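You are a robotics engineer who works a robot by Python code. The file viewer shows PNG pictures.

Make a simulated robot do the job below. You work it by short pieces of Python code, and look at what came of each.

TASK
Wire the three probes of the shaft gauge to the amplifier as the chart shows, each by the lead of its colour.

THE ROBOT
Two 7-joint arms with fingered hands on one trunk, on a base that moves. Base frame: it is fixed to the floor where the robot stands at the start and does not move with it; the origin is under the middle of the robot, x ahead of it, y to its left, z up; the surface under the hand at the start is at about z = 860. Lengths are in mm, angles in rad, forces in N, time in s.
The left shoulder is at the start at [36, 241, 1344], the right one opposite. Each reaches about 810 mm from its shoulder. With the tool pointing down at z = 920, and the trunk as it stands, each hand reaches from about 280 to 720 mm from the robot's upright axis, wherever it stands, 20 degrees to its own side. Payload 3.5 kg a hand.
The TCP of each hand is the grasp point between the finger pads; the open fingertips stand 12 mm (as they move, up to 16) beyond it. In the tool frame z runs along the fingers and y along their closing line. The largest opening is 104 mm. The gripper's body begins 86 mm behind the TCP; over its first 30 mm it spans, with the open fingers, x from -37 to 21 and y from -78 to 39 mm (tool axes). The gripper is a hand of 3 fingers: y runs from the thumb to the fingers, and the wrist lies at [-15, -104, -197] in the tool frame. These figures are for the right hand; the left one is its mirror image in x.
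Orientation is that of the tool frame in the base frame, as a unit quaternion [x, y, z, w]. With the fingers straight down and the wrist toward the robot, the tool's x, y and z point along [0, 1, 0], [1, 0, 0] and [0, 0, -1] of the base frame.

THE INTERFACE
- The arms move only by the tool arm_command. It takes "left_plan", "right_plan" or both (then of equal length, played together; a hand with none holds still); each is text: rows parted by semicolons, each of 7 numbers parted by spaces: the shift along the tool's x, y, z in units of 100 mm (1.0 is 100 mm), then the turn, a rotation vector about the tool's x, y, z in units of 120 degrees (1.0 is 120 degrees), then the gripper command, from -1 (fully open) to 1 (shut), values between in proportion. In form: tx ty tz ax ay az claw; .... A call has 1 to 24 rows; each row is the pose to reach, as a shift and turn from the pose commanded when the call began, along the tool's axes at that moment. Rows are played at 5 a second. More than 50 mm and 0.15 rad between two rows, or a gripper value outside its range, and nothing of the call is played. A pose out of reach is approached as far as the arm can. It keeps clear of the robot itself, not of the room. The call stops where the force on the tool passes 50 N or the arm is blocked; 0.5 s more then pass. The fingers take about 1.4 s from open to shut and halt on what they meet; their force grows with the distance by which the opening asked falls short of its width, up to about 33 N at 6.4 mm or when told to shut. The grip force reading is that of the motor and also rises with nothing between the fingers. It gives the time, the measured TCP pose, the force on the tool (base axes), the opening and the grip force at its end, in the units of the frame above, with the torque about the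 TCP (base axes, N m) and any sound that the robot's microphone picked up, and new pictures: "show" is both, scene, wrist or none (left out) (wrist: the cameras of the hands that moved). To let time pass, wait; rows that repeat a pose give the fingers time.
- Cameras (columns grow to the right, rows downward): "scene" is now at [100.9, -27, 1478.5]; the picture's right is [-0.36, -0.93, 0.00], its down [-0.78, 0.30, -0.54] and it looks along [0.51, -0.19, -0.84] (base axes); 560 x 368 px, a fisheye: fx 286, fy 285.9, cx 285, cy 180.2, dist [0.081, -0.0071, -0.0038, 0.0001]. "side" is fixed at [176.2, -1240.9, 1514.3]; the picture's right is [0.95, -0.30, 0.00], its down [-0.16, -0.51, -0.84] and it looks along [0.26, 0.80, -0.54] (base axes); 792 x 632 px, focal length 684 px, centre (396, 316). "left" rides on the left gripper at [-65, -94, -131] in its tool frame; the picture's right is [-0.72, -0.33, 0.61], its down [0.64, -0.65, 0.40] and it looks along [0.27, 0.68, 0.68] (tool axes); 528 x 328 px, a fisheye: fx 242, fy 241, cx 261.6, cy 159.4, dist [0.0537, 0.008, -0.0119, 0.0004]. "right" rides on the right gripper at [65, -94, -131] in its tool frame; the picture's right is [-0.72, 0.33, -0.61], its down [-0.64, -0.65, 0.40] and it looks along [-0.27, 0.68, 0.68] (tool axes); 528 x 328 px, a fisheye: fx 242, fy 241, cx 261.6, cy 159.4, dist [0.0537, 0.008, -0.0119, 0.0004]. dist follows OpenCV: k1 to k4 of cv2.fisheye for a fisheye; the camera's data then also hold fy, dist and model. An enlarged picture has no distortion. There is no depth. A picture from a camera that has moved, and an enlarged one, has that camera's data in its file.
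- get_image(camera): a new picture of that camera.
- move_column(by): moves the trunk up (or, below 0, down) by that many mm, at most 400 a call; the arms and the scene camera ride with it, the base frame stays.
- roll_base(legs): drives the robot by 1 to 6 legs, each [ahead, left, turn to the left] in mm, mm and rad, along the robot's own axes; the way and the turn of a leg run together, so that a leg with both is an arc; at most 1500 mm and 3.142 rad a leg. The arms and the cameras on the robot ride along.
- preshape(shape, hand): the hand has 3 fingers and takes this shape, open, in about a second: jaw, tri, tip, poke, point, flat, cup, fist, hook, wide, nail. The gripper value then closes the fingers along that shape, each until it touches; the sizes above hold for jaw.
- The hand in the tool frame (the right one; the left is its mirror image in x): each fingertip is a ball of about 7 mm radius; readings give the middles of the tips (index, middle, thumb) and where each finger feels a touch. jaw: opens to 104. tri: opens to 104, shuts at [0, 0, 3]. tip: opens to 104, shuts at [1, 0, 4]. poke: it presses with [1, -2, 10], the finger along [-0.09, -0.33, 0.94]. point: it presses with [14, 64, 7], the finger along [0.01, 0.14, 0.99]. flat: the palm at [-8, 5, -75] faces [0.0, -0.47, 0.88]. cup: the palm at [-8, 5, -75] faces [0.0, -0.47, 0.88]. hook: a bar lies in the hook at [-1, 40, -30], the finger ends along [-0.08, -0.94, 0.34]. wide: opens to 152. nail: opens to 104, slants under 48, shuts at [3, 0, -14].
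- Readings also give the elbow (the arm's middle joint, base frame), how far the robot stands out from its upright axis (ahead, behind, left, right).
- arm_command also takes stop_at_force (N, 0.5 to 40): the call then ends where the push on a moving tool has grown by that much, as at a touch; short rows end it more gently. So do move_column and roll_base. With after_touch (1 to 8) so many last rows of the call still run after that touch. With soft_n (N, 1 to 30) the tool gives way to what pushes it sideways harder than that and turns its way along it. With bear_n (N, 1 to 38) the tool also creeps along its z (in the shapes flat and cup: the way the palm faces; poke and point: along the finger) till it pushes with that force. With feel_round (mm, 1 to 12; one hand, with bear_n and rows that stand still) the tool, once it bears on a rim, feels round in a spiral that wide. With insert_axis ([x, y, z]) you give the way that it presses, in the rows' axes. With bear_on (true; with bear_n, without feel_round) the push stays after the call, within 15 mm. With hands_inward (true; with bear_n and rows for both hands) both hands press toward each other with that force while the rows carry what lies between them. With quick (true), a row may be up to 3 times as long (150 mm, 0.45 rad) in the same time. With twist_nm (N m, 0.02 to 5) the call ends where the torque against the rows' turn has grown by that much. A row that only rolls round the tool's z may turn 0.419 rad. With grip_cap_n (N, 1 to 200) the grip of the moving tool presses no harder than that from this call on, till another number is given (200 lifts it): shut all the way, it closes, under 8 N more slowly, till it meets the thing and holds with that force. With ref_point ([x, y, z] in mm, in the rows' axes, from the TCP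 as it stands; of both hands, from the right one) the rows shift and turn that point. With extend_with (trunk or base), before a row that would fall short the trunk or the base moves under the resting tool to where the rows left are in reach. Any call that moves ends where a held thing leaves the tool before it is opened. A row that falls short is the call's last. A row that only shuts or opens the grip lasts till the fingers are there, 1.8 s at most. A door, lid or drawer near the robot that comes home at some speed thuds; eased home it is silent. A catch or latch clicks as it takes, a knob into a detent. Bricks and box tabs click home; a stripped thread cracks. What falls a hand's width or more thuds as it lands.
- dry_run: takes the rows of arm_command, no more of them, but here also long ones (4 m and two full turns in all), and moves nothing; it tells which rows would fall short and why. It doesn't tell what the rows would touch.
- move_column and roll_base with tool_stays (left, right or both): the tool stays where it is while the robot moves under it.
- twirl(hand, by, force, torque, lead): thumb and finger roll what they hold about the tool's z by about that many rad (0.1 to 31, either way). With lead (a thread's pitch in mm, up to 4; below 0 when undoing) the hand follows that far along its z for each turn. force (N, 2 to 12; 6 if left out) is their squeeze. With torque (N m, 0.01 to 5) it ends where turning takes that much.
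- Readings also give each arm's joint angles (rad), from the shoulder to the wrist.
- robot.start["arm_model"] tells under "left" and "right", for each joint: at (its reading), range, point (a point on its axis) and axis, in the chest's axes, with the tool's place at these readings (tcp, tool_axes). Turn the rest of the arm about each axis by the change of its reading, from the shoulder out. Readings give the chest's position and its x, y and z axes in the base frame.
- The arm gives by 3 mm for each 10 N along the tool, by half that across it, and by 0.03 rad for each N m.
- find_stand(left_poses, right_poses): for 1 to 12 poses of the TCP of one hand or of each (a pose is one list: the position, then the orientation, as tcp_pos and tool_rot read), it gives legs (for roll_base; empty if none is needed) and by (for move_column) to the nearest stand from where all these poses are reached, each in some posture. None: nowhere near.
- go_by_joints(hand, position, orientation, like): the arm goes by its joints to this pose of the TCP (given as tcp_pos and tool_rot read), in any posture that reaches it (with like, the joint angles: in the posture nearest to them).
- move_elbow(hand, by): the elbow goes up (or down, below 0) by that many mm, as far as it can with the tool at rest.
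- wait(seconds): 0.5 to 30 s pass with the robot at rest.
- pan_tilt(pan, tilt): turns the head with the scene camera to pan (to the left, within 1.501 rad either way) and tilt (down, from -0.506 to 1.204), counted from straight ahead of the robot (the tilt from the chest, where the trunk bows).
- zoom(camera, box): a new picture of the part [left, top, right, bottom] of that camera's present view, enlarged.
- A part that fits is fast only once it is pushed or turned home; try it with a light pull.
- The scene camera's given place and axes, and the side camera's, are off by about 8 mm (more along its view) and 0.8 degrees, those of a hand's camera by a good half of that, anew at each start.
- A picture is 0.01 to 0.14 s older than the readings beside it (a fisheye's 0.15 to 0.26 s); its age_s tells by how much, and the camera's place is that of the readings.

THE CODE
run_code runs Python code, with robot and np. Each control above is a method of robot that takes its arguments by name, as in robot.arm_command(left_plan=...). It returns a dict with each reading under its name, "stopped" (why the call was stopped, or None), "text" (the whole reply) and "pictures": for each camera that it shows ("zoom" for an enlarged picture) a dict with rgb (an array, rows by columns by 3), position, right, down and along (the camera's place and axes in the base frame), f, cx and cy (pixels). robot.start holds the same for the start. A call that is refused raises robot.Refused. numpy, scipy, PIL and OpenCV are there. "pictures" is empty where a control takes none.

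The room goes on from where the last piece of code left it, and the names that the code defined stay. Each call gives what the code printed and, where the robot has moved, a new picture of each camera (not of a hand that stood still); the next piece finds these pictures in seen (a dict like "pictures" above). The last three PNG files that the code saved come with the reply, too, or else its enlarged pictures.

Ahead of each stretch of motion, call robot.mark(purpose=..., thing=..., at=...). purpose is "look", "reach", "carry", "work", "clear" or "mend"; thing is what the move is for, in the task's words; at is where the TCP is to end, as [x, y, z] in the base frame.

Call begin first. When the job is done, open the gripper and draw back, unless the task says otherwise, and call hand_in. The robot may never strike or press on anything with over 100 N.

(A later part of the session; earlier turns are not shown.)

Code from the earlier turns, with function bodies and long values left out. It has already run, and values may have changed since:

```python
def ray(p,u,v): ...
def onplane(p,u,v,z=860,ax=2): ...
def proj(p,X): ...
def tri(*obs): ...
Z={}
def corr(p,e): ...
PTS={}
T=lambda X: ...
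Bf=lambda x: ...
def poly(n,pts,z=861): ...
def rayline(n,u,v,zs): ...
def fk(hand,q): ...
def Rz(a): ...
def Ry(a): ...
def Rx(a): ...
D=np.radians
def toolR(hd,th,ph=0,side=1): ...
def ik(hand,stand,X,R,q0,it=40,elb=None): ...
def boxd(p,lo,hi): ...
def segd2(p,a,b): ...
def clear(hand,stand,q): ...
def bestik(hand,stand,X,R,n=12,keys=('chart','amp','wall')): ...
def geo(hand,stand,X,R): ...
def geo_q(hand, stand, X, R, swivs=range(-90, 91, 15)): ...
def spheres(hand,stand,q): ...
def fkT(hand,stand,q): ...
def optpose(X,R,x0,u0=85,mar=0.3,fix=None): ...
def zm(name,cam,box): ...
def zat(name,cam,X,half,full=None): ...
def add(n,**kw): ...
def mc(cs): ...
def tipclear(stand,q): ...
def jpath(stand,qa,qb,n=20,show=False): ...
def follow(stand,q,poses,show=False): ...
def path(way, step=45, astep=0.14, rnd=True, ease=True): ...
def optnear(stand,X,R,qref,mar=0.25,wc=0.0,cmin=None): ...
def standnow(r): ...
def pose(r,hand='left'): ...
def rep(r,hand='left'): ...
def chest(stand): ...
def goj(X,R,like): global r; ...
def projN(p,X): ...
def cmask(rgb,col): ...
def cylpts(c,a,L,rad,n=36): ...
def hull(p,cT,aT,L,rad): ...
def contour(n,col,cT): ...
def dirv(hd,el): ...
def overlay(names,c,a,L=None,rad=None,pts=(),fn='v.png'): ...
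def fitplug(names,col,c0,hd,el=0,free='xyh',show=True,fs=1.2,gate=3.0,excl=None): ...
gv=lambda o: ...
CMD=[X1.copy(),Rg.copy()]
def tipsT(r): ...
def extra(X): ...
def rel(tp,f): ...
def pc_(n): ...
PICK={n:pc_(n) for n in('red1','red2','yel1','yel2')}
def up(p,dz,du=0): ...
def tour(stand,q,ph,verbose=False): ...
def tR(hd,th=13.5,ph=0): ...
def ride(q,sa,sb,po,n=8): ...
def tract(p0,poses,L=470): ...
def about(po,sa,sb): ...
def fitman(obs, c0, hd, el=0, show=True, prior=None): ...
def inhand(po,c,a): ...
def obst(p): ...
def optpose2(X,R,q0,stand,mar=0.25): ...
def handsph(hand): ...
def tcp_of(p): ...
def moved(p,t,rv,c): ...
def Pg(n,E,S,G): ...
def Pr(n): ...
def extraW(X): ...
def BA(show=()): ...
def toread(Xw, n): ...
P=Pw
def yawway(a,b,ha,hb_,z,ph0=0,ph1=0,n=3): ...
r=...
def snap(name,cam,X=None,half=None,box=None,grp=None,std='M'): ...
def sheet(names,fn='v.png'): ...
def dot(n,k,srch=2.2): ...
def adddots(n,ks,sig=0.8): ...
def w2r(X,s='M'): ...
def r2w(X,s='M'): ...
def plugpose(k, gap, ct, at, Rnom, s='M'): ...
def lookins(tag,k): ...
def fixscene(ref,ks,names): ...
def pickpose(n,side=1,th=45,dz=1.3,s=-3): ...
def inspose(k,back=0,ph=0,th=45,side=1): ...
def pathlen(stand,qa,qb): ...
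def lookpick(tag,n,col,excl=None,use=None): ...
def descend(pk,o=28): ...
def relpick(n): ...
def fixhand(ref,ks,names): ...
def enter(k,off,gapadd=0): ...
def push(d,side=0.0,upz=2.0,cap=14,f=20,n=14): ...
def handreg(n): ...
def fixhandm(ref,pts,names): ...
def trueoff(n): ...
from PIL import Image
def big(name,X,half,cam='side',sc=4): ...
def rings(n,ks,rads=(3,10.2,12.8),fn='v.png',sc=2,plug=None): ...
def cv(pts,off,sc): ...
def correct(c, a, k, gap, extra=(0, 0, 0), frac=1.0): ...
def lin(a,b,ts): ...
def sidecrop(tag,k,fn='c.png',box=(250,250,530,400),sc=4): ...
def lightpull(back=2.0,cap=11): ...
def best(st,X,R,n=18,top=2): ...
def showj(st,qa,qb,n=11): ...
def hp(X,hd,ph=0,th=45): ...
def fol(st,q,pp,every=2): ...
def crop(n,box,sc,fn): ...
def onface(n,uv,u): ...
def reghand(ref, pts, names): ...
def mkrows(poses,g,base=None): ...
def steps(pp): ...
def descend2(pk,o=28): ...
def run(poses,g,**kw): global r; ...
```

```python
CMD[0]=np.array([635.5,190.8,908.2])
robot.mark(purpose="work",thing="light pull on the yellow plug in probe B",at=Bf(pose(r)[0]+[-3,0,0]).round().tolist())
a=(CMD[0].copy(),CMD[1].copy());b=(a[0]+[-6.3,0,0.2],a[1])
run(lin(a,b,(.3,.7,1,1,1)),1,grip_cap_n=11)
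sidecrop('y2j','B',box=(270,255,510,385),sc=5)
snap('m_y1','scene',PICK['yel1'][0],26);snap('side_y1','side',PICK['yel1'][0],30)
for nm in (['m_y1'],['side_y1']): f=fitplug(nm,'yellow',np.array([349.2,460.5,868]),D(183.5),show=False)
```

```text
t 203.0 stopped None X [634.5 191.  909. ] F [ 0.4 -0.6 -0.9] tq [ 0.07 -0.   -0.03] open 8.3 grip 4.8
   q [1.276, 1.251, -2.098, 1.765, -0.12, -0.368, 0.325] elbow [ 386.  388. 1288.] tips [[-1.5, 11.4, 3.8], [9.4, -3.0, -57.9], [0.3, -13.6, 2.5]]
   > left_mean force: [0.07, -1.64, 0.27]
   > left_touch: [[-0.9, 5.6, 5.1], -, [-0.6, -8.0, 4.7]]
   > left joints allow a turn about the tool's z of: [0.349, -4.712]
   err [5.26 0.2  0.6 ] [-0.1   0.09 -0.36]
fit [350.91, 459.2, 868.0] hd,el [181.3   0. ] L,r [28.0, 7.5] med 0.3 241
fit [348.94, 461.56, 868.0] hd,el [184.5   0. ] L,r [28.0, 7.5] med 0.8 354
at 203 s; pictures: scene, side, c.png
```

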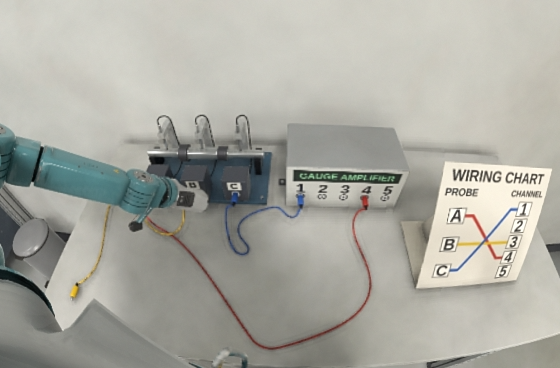

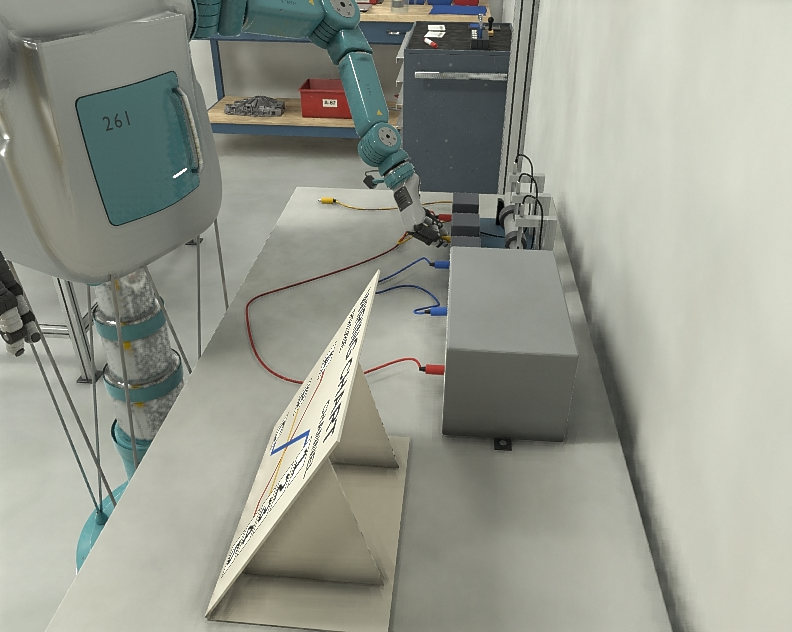

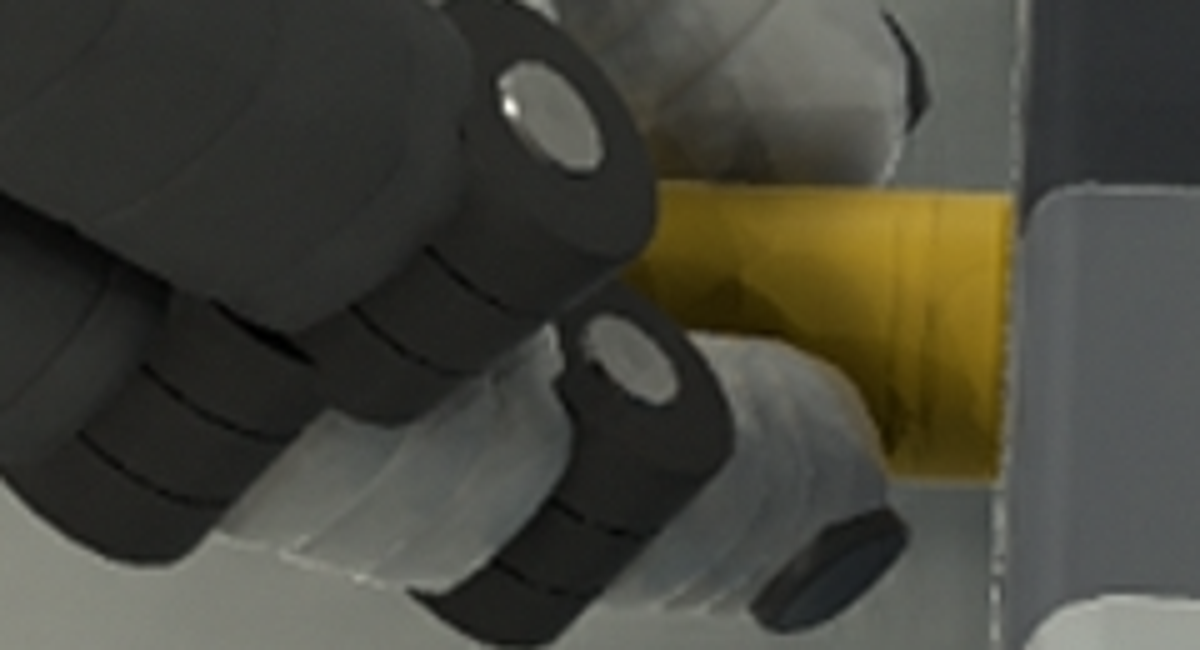

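```python
CMD[0]=np.array([633.8,190.8,908.4])
a=(CMD[0].copy(),CMD[1].copy());b=(a[0]+[-2.7,0,-0.2],a[1])
run(lin(a,b,(.5,1,1,1)),1,grip_cap_n=11)
sidecrop('y2k','B',box=(270,255,510,385),sc=5)
```

```text
t 204.0 stopped None X [633.2 191.3 908.5] F [ 5.8 -1.8 -1.3] tq [-0.02 -0.02 -0.05] open 8.2 grip 10.8
   q [1.265, 1.255, -2.089, 1.773, -0.134, -0.38, 0.332] elbow [ 388.  388. 1290.] tips [[-1.5, 11.4, 3.8], [9.4, -3.0, -57.9], [0.8, -12.7, 3.3]]
   > left_mean force: [3.99, -3.2, -0.61]
   > left_touch: [[-0.4, 6.8, 5.0], -, [-1.0, -7.9, 3.1]]
   > left joints allow a turn about the tool's z of: [0.349, -4.712]
   err [2.13 0.55 0.3 ] [ 0.   -0.29 -0.44]
at 204 s; pictures: scene, side, c.png
```

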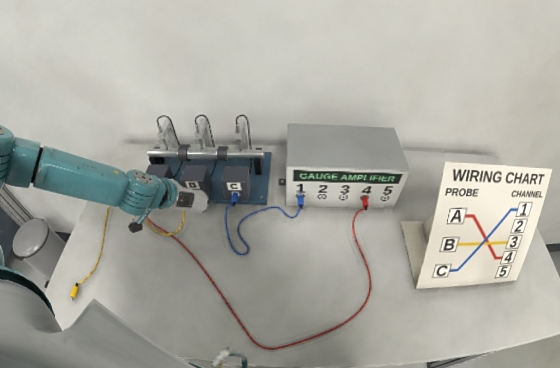

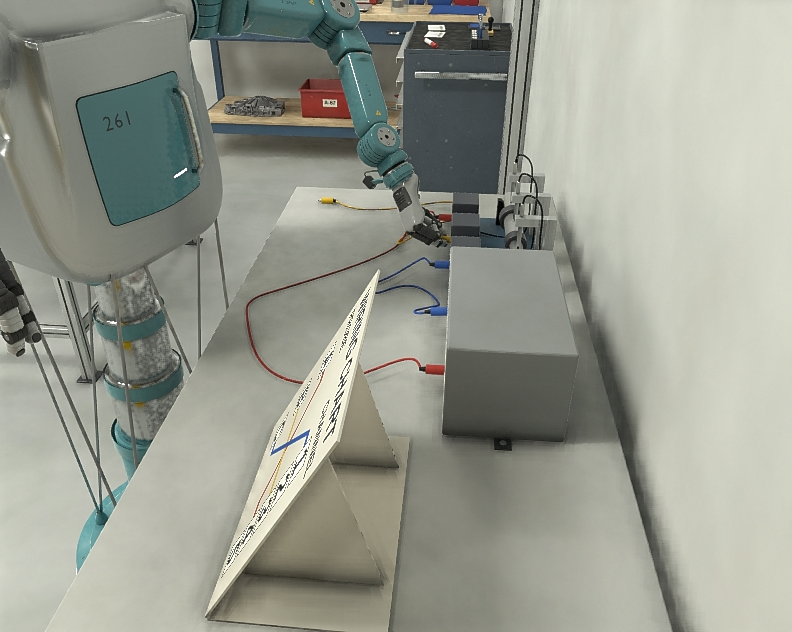

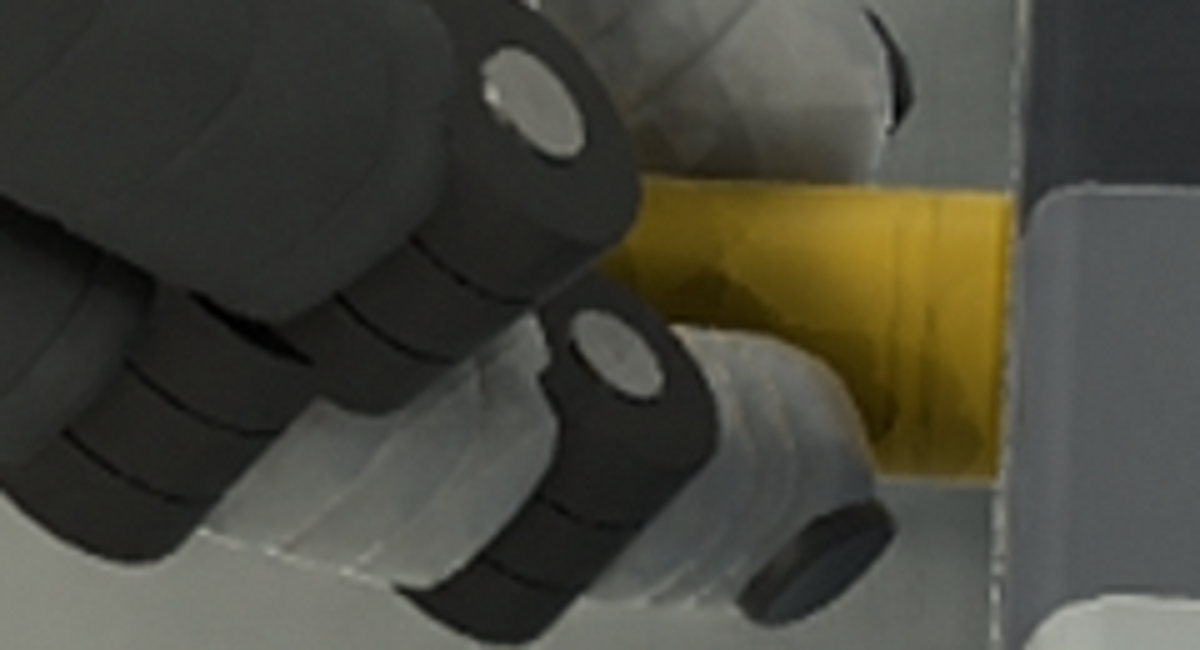

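```python
PICK['yel1']=(np.array([349.8,458.3,867.5]),D(183.0))
Xe=CMD[0]+[2.3,0,0];R=CMD[1].copy()
pk=pickpose('yel1',s=-3.5);pk=(pk[0]+[-1.5,-2.8,0],pk[1])
way=[(Xe,R),(Xe+[-32,-8,40],toolR(D(9),D(45),D(19),1)),hp([495,305,965],62,11),hp([398,420,942],138,0),up(pk,30)]
pp=path(way,46,0.147)
robot.mark(purpose="clear",thing="yellow plug in probe B",at=Bf(Xe+[-32,-8,40]).round().tolist())
run([(Xe,R)]*3,gv(28))
sidecrop('y2l','B',box=(270,255,510,385),sc=5)
print(len(pp),steps(pp));q=fol(standnow(r),np.array(r['left_joint angles']),pp,0)
d=robot.dry_run(left_plan=mkrows(pp,gv(28)))['text'];print(d)
if d.startswith('every') and r['left_opening']>22 and len(pp)<=24:
    robot.mark(purpose="reach",thing="yellow lead's second plug",at=Bf(pk[0]).round().tolist())
    run(pp,gv(28))
    snap('ly1a_p','left',(PICK['yel1'][0]+pose(r)[0])/2,60);relpick('yel1');crop('ly1a_p',(220,110,440,350),4,'v.png')
```

```text
t 205.1 stopped None X [633.4 191.5 908.7] F [0.8 0.1 0. ] tq [-0.01  0.03 -0.02] open 26.0 grip 0.0
   q [1.267, 1.255, -2.091, 1.772, -0.129, -0.377, 0.328] elbow [ 388.  388. 1290.] tips [[-0.5, 20.3, 4.0], [9.4, -4.3, -55.0], [1.1, -21.3, 2.8]]
   > left_mean force: [0.17, -0.66, 0.49]
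   > left joints allow a turn about the tool's z of: [0.349, -4.712]
   err [-0.02  0.72  0.5 ] [-0.16 -0.06 -0.44]
24 (np.float64(35.6), 0.141, np.float64(0.144))
  n 24 bad 0 margin 0.21 maxdq 0.16 {'chart': 497, 'amp': 188, 'wall': 282, 'gauge': 35, 'table': 151} [ 1.01  1.39 -1.97  1.52  1.32 -1.54  2.02]
every row is in reach
left fingertips at the last pose, as now bent (base frame): [[508.0, 308.0, 900.0], [533.0, 274.0, 948.0], [493.0, 270.0, 901.0]]
t 210.4 stopped None X [351.6 461.4 901.3] F [-0.3 -0.1 -0.1] tq [0.01 0.06 0.  ] open 28.8 grip 0.0
   q [0.929, 1.403, -1.887, 1.518, 1.3, -1.539, 2.007] elbow [ 344.  421. 1287.] tips [[0.0, 21.0, 4.3], [9.3, -4.3, -47.6], [-0.2, -21.5, 2.3]]
   > left joints allow a turn about the tool's z of: [2.443, -1.222]
   err [-0.96  3.09 -0.54] [-0.07 -0.01 -0.24]
tips rel. plug (s from rear, lateral, up) [[13.9, -21.9, 30.7], [12.6, 20.6, 32.1]]
at 210 s; pictures: scene, left, side, c.png, v.png
```

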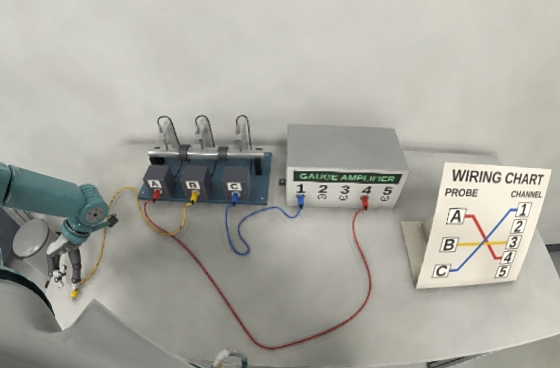

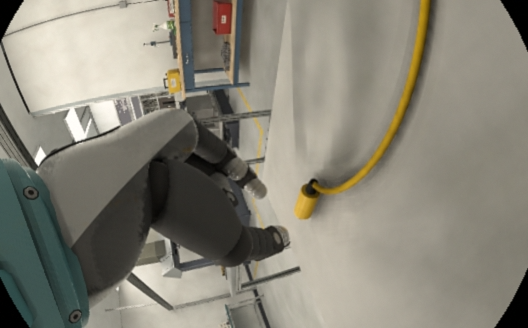

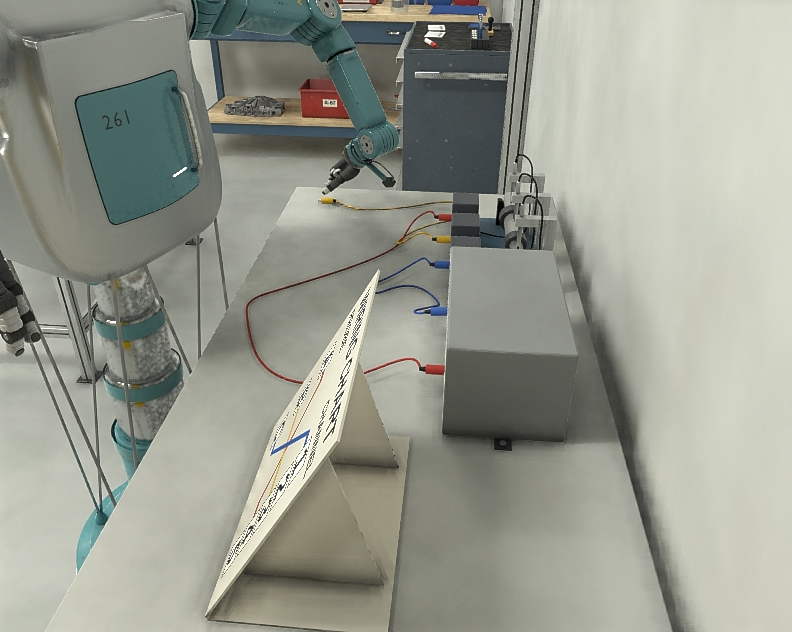

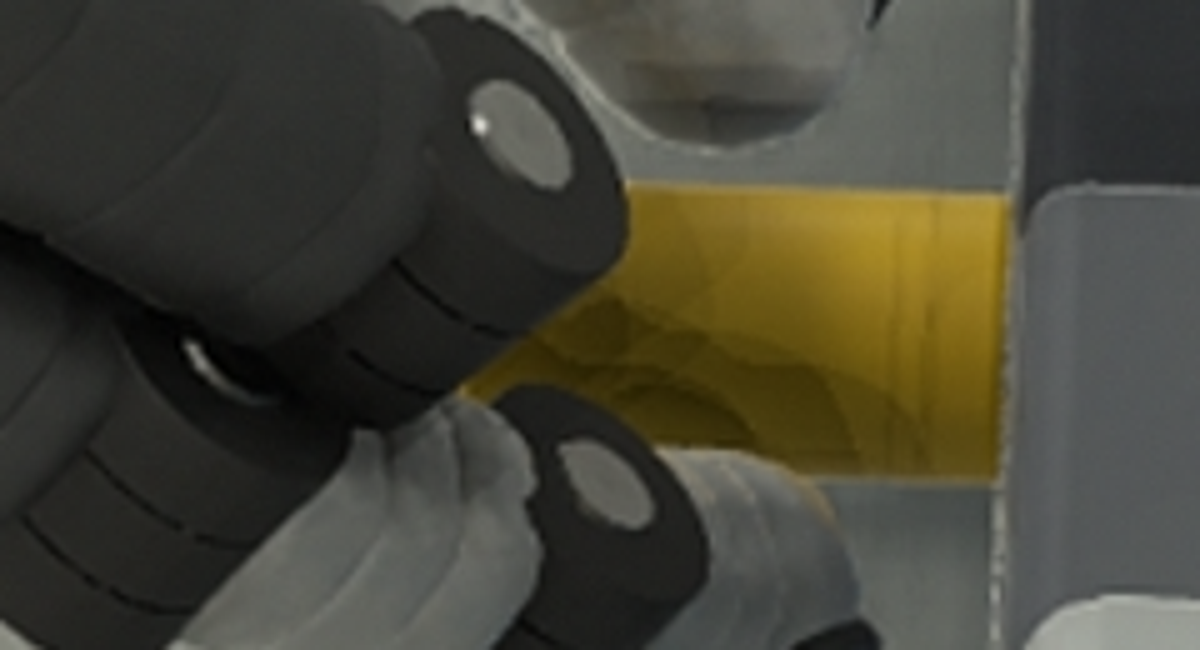

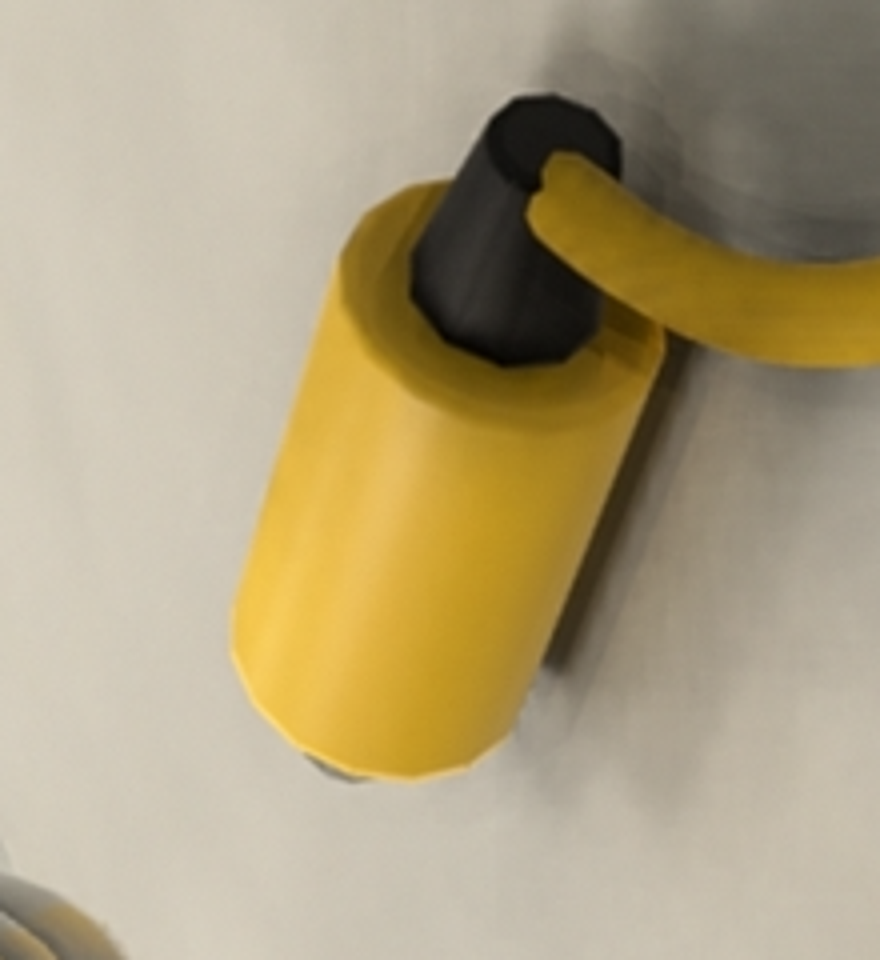

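```python
o={'ly1a_p':dict(sil=cv([(231,640),(285,430),(340,260),(368,212),(415,184),(252,705),(310,758),(400,779),(470,768),(510,735),(585,545),(663,350)],(220,110),4),end=cv([(554,145)],(220,110),4)[0])}
c1,a1=fitman(o,PICK['yel1'][0],PICK['yel1'][1],0,show=False,prior=lambda c,a:[100*a[2]])
c2,a2=fitman(o,PICK['yel1'][0],PICK['yel1'][1],0,show=False,prior=lambda c,a:[3*(c[2]-867.5),100*a[2]])
print([r2w(t).round(1) for t in tipsT(r)[[0,2]]])
robot.get_image(camera='scene');snap('m_cab','scene',np.array([580,330,870.]),75);Image.fromarray(Z['m_cab']['rgb']).resize((1120,1120),Image.BICUBIC).save('v.png')
```

```text
fit [349.6  458.07 867.69] hd,el [181.8   0. ] rms 0.13
fit [349.26 458.26 867.5 ] hd,el [181.9   0. ] rms 0.13
[array([348.7, 480.2, 898.2]), array([352.2, 437.8, 899.6])]
at 210 s; pictures: v.png
```

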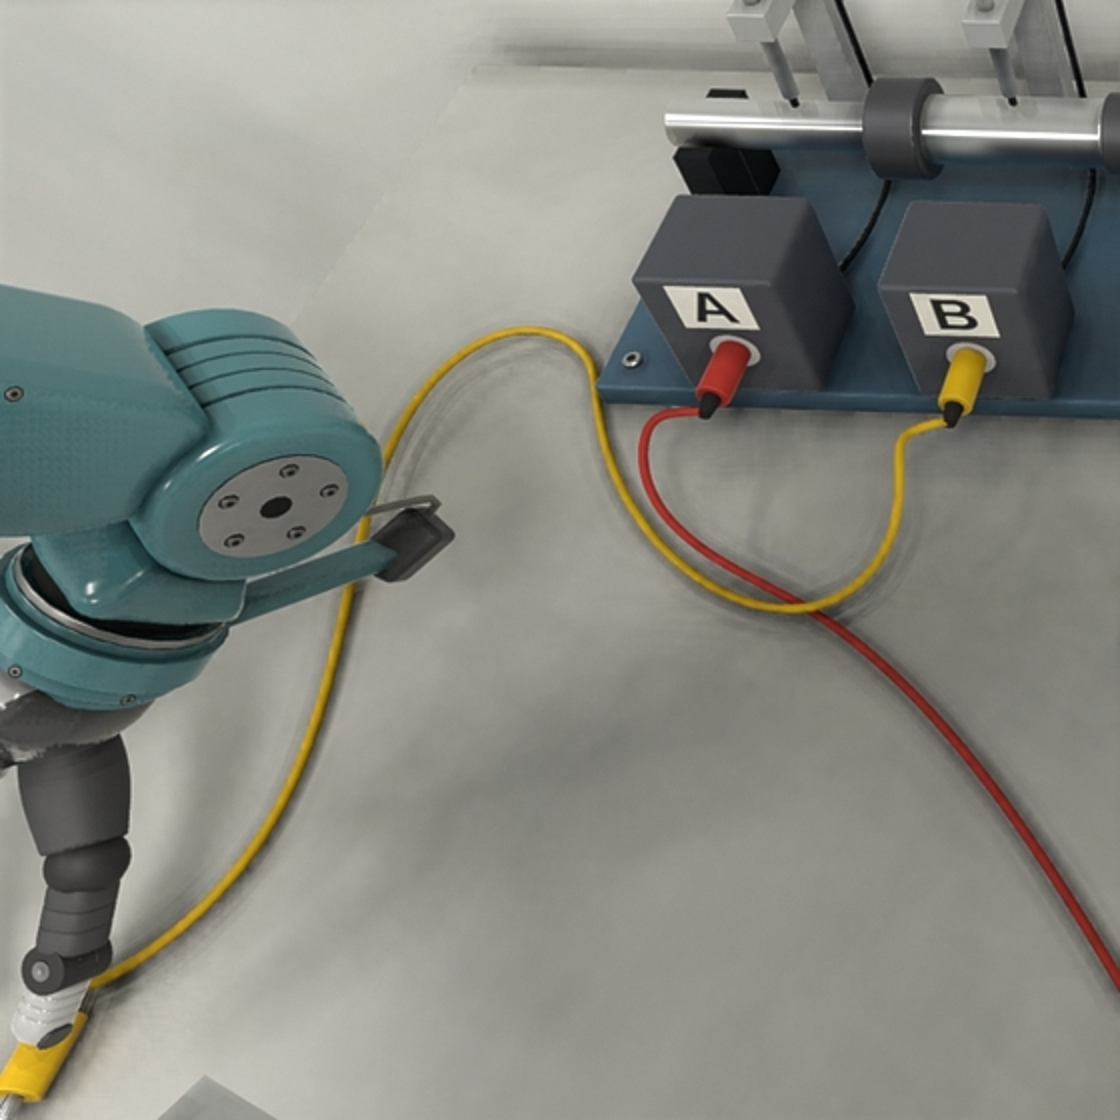

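```python
PICK['yel1']=(np.array([349.5,458.2,867.6]),D(182.3))
pk=(pk[0]+[1.5,0.2,0],pk[1])
descend2(pk,27);relpick('yel1')
if r['stopped'] and pose(r)[0][2]<872:
    run([(CMD[0]+[0,0,0.2],CMD[1].copy())]*6,1,grip_cap_n=8);relpick('yel1')
snap('ly1b_p','left',(PICK['yel1'][0]+pose(r)[0])/2,60);snap('m_y1b','scene',PICK['yel1'][0]+[0,10,5],30);snap('side_y1b','side',PICK['yel1'][0]+[0,0,5],30)
sheet(['ly1b_p','m_y1b','side_y1b'],'v.png')
```

```text
t 213.8 stopped stopped in row 15 (left hand): the force on the tool changed by as much as was asked; the commanded pose now lies on the row's line, as far along as the tool got X [354.1 461.4 870.2] F [-0.1  0.2  0.2] tq [ 0.01 -0.02 -0.01] open 28.0 grip 0.1
   q [0.96, 1.299, -2.014, 1.393, 1.353, -1.442, 1.998] elbow [ 361.  408. 1267.] tips [[0.0, 21.0, 4.3], [9.3, -4.3, -47.6], [-0.2, -21.5, 2.3]]
   > left_touch: [[-3.2, 23.3, 12.0], -, [-2.6, -24.9, 12.0]]
   > left joints allow a turn about the tool's z of: [1.396, -0.873]
   > stopped in row 15 (left hand): the force on the tool changed by as much as was asked; the commanded pose now lies on the row's line, as far along as the tool got
   err [0.05 2.86 0.  ] [-0.06  0.04 -0.51]
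pinch centre (world) [353.34 458.75 867.16] tips z [867.14 910.42 868.46]
tips rel. plug (s from rear, lateral, up) [[11.3, -21.9, -0.5], [9.7, 20.6, 0.9]]
t 215.5 stopped None X [353.7 460.2 870.9] F [ 0.9 -0.4  2.5] tq [ 0.02 -0.    0.  ] open 10.5 grip 3.9
   q [0.96, 1.3, -2.014, 1.401, 1.351, -1.443, 2.004] elbow [ 361.  408. 1267.] tips [[-1.7, 10.4, 4.6], [8.9, -2.9, -53.3], [-0.1, -15.0, 3.1]]
   > left_mean force: [0.25, 0.08, 1.97]
   > left_touch: [[-0.7, 7.3, 7.1], -, [-1.0, -8.6, 2.6]]
   > left joints allow a turn about the tool's z of: [1.396, -0.873]
   err [-0.34  1.72  0.5 ] [ 0.04  0.06 -0.55]
tips rel. plug (s from rear, lateral, up) [[10.7, -10.2, -1.1], [10.8, 15.2, 1.0]]
at 216 s; pictures: scene, left, side, v.png
```

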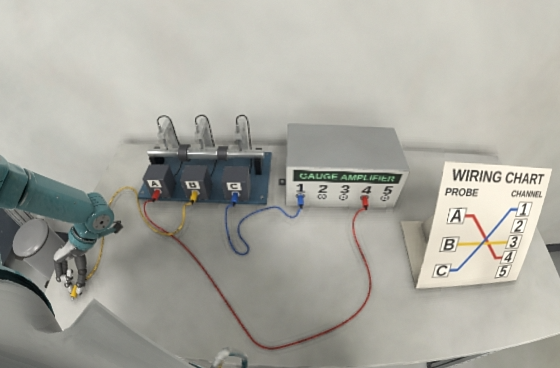

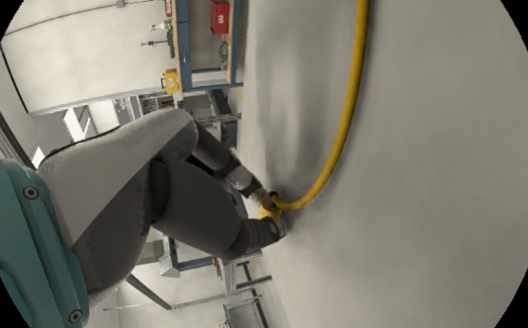

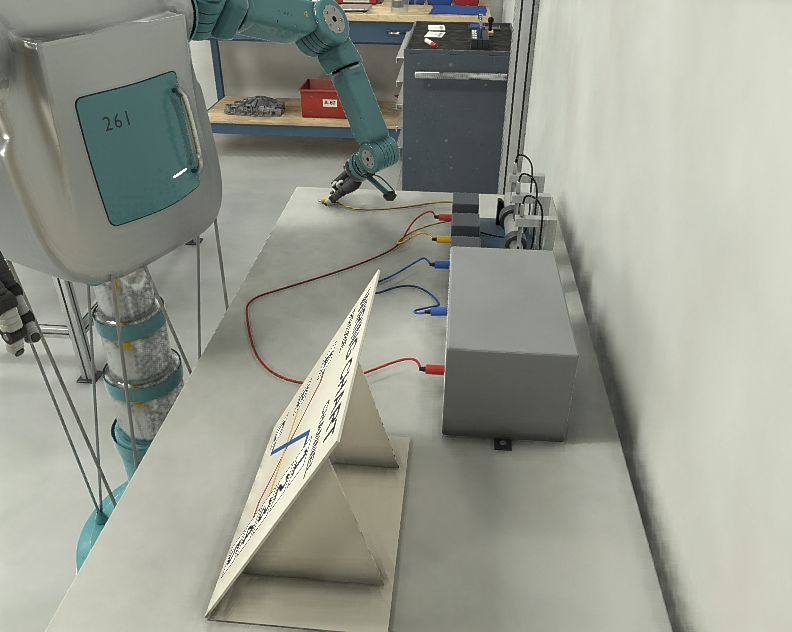

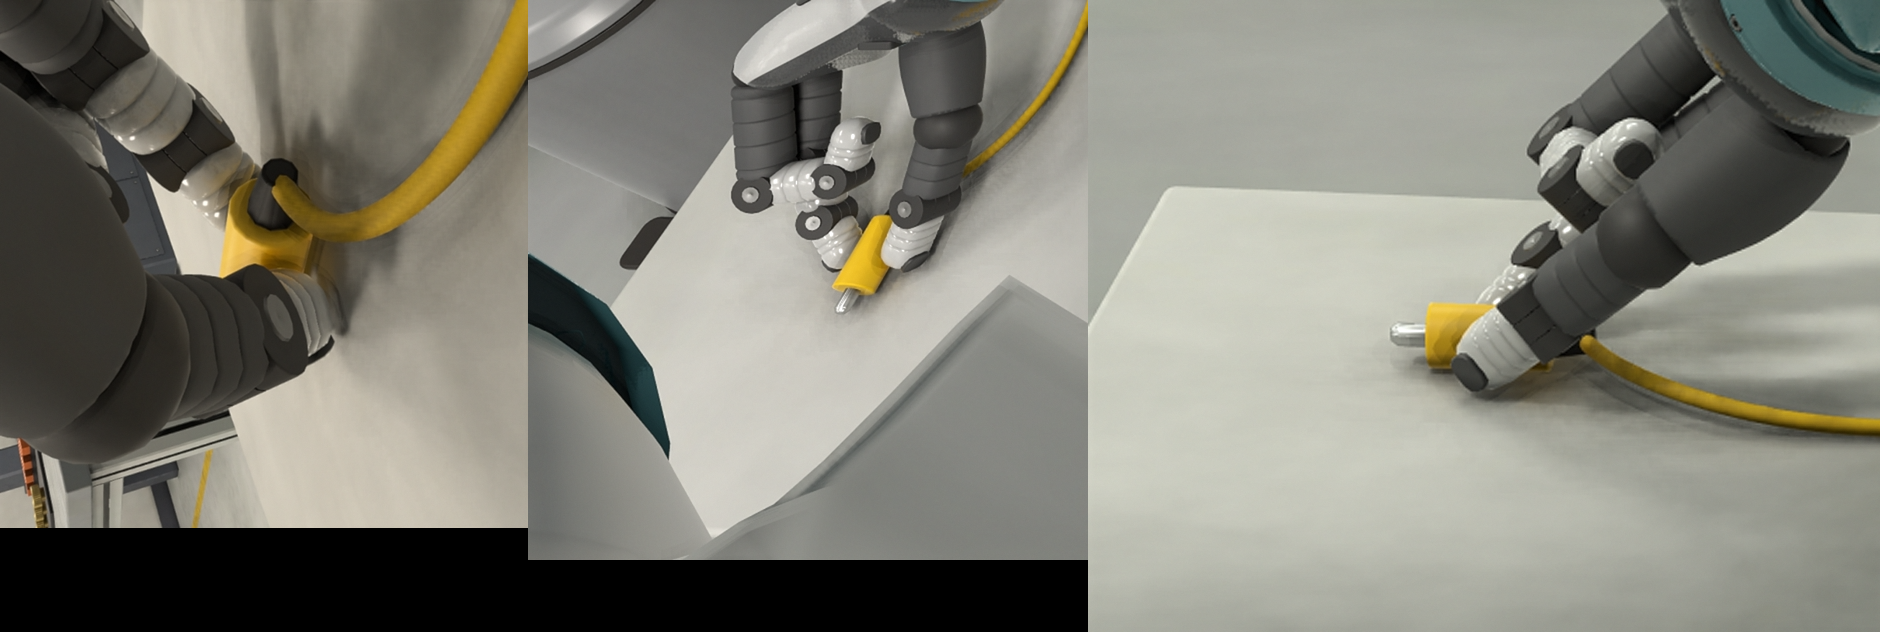

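```python
ct=np.array([0.3,-0.5,4.5]);at=np.array([np.cos(D(45)),0,np.sin(D(45))])
X,R=CMD[0].copy(),CMD[1].copy()
tg=plugpose('s3',15,ct,at,toolR(0,D(45),0,1))
way=[(X,R),(X+[2,-6,46],toolR(D(174),D(45),0,1)),hp([385,385,948],122),hp([415,265,952],62,6),hp([425,100,950],26,6),hp([440,-70,948],8,2),hp([520,-185,938],1,0),tg]
pp=path(way,58,0.2);print(len(pp),steps(pp))
print([p[0].round().tolist() for p in pp])
q=fol(standnow(r),np.array(r['left_joint angles']),pp,3)
ppa=path(way,42,0.147);print(len(ppa))
print(robot.dry_run(left_plan=mkrows(pp[:24],1))['text'])
```

```text
22 (np.float64(56.9), 0.196, np.float64(0.196))
[[355.0, 455.0, 899.0], [361.0, 441.0, 921.0], [366.0, 428.0, 928.0], [373.0, 414.0, 935.0], [379.0, 398.0, 941.0], [385.0, 380.0, 946.0], [391.0, 361.0, 948.0], [396.0, 339.0, 950.0], [402.0, 317.0, 950.0], [407.0, 294.0, 951.0], [412.0, 270.0, 951.0], [417.0, 229.0, 952.0], [420.0, 178.0, 951.0], [423.0, 127.0, 950.0], [428.0, 73.0, 950.0], [432.0, 16.0, 949.0], [439.0, -41.0, 948.0], [458.0, -94.0, 946.0], [489.0, -141.0, 942.0], [528.0, -181.0, 934.0], [581.0, -192.0, 917.0], [608.0, -194.0, 908.0]]
     True [355. 455. 899.] [ 1.03  1.38 -2.01  1.56  1.25 -1.53  2.03] [ 350.  416. 1287.]
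     True [373. 414. 935.] [ 1.11  1.42 -2.05  2.02  0.78 -1.74  2.01] [ 345.  422. 1296.]
     True [391. 361. 948.] [ 1.09  1.35 -2.16  2.29  0.32 -1.86  1.83] [ 355.  413. 1284.]
     True [407. 294. 951.] [ 1.1   1.27 -2.33  2.43 -0.12 -1.83  1.51] [ 367.  401. 1272.]
     True [420. 178. 951.] [ 1.14  1.06 -2.43  2.47 -0.37 -1.74  1.18] [ 404.  355. 1249.]
     True [432.  16. 949.] [ 1.22  0.69 -2.32  2.36 -0.28 -1.58  0.97] [ 452.  253. 1230.]
     True [ 489. -141.  942.] [ 1.31  0.41 -2.17  1.96 -0.09 -1.18  0.89] [ 469.  160. 1242.]
     True [ 608. -194.  908.] [ 1.3   0.29 -2.13  1.37 -0.08 -0.65  0.9 ] [ 464.  124. 1238.]
  n 22 bad 0 margin 0.04 maxdq 0.24 {'chart': 131, 'amp': 46, 'wall': 293, 'gauge': 137, 'table': 148} [ 1.3   0.29 -2.13  1.37 -0.08 -0.65  0.9 ]
30
every row is in reach
left fingertips at the last pose, as now bent (base frame): [[480.0, -423.0, 905.0], [455.0, -397.0, 952.0], [490.0, -399.0, 906.0]]
at 216 s; pictures: scene, side
```

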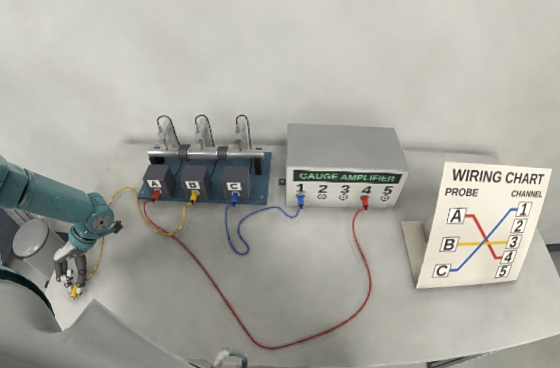

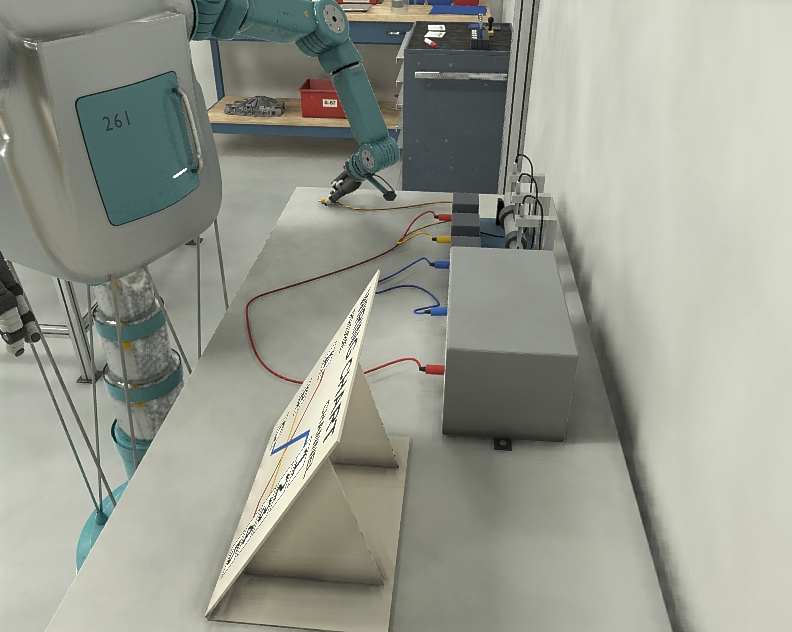

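```python
way=[(X,R),(X+[2,-6,46],toolR(D(174),D(45),0,1)),hp([390,385,948],122),hp([428,265,952],62,6),hp([442,110,950],26,6),hp([450,10,948],14,3)]
pp=path(way,42,0.147);print(len(pp),steps(pp))
d=robot.dry_run(left_plan=mkrows(pp,1))['text'];print(d)
if d.startswith('every'):
    robot.mark(purpose="carry",thing="yellow lead's second plug to channel 3",at=Bf(tg[0]).round().tolist())
    run(pp,1,grip_cap_n=8)
```

```text
23 (np.float64(40.5), 0.142, np.float64(0.142))
every row is in reach
left fingertips at the last pose, as now bent (base frame): [[418.0, -173.0, 944.0], [387.0, -157.0, 992.0], [422.0, -148.0, 947.0]]
t 220.6 stopped None X [448.2  12.8 949.1] F [0.4 0.3 0.2] tq [ 0.02 -0.    0.02] open 10.6 grip 3.6
   q [1.047, 0.855, -2.091, 2.344, -0.361, -1.41, 0.761] elbow [ 428.  302. 1210.] tips [[-1.7, 10.4, 4.6], [8.4, -2.4, -54.4], [-0.2, -14.0, 3.3]]
   > left_touch: [[-0.8, 6.6, 4.2], -, [-0.8, -8.6, 3.2]]
   > left joints allow a turn about the tool's z of: [3.84, -2.618]
   err [-1.83  2.78  1.1 ] [ 0.18 -0.02 -0.32]
at 221 s; pictures: scene, left, side
```

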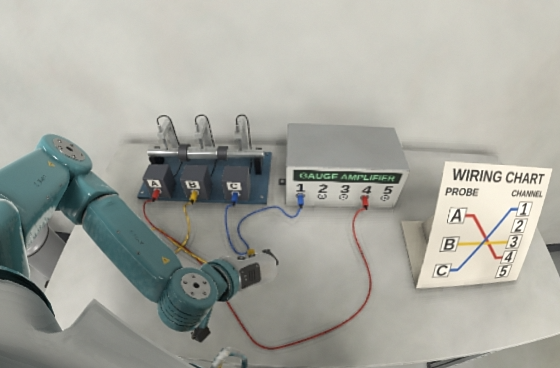

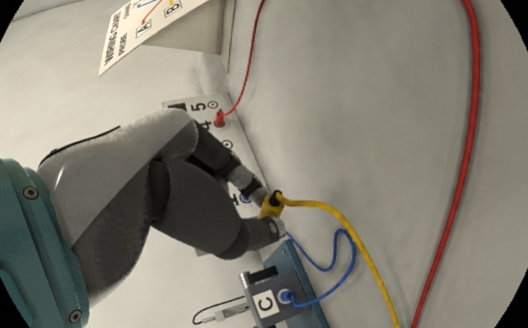

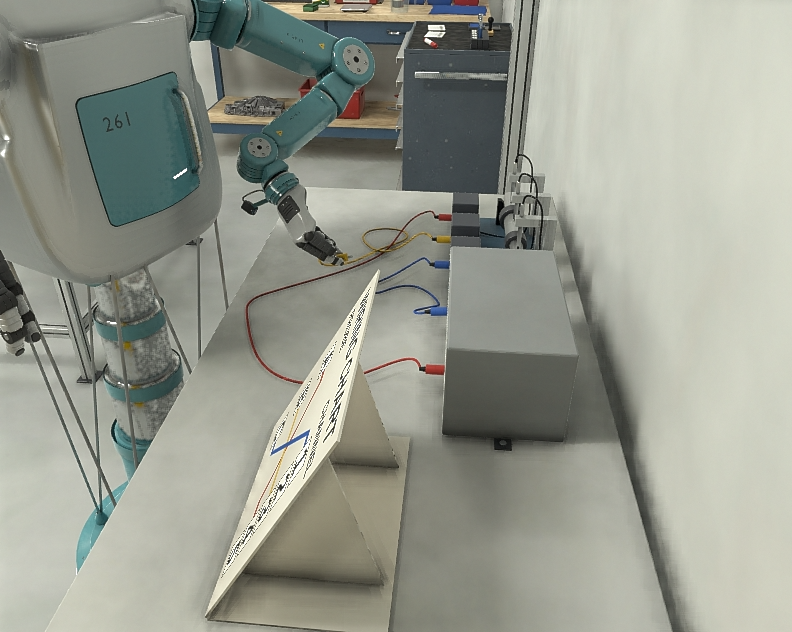

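```python
snap('side_cab','side',np.array([500,220,880.]),130);snap('m_cab','scene',np.array([520,220,870.]),60)
Image.fromarray(Z['side_cab']['rgb']).resize((1188,948),Image.BICUBIC).save('v.png');Image.fromarray(Z['m_cab']['rgb']).resize((1120,1120),Image.BICUBIC).save('v2.png')
```

```text
at 221 s; pictures: v.png, v2.png
```

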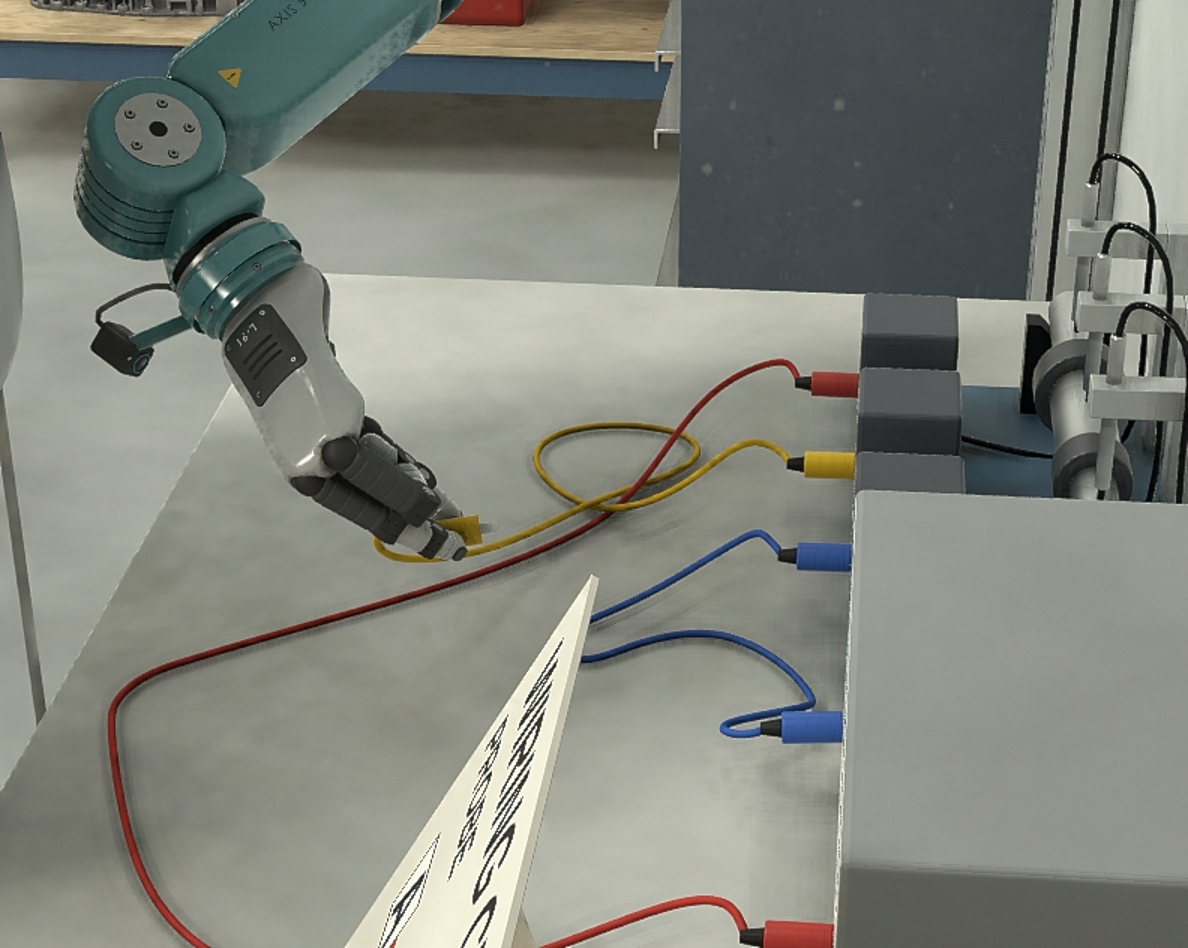

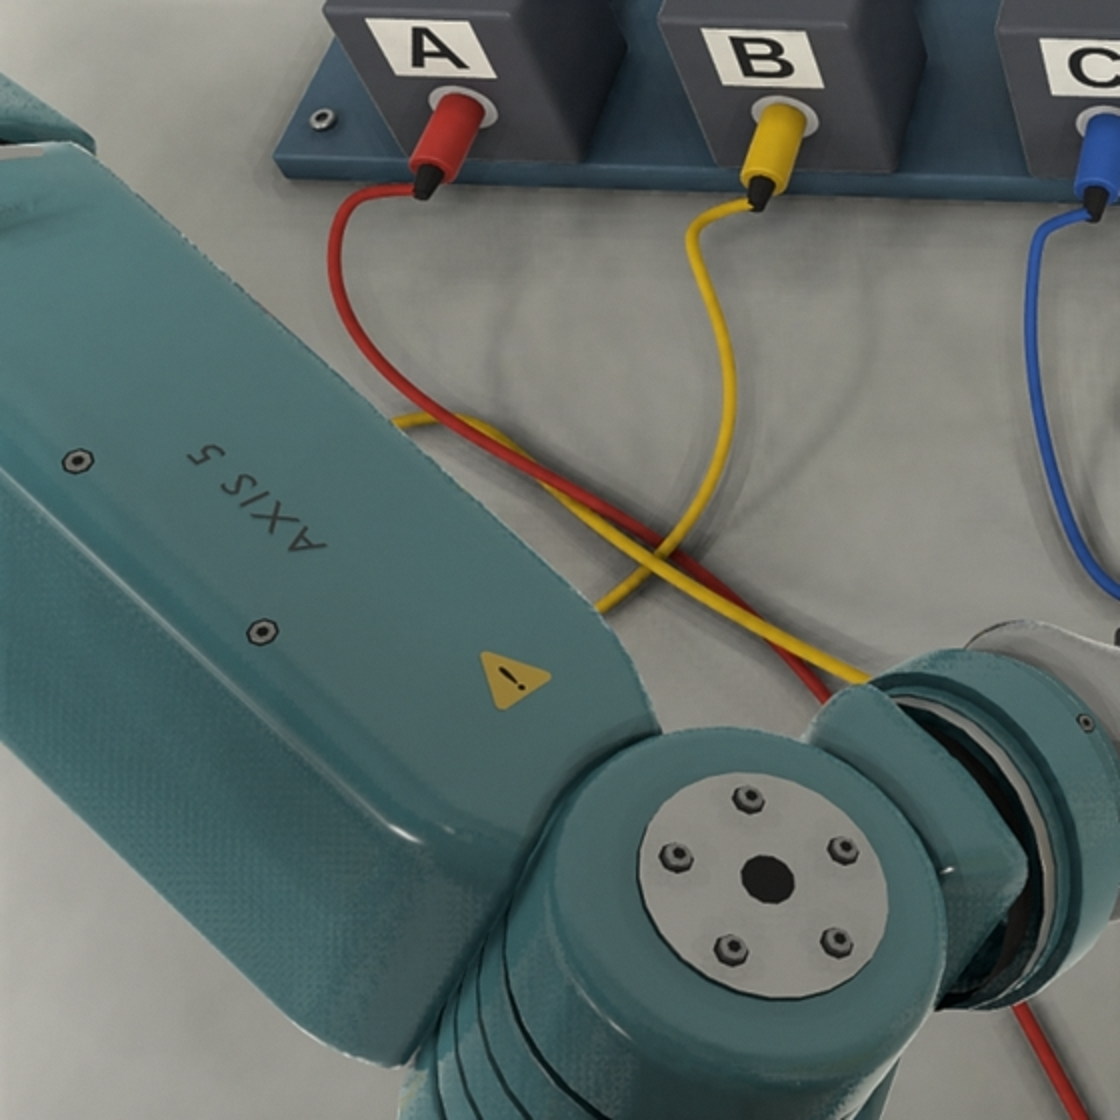

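```python
X,R=CMD[0].copy(),CMD[1].copy()
tg=plugpose('s3',13,ct,at,toolR(0,D(45),0,1));tg=(tg[0]+[0,-1.5,1],tg[1])
way=[(X,R),hp([468,-105,944],6,1),hp([540,-188,930],0,0),tg]
pp=path(way,30,0.12);print(len(pp),steps(pp))
run(pp+[pp[-1]],1,grip_cap_n=8)
lookins('y1c','s3');snap('ly1c_w','left',box=[190,150,350,328],grp='ly1c')
crop('ly1c_w',(0,0,528,528),2,'v.png');crop('ly1c_p',(160,90,400,330),4,'v2.png');crop('sidey1c',(250,260,510,380),5,'v3.png')
print(proj(P('ly1c_w'),PTS['s2']))
```

```text
11 (np.float64(29.6), 0.038, np.float64(0.038))
t 223.5 stopped None X [ 607.2 -193.4  910. ] F [ 0.1  0.9 -0.4] tq [-0.02  0.01  0.  ] open 12.2 grip 3.8
   q [1.192, 0.353, -1.939, 1.389, -0.061, -0.642, 0.688] elbow [ 457.  146. 1215.] tips [[-1.7, 10.4, 4.6], [7.6, -2.6, -57.5], [0.5, -14.4, 2.4]]
   > left_touch: [[-1.6, 6.0, 3.7], -, [-1.7, -8.4, 4.1]]
   > left joints allow a turn about the tool's z of: [0.524, -1.92]
   err [-2.85  2.52  0.85] [-0.11  0.33 -0.33]
[322.17 400.28]
at 224 s; pictures: scene, left, side, v.png, v2.png, v3.png
```

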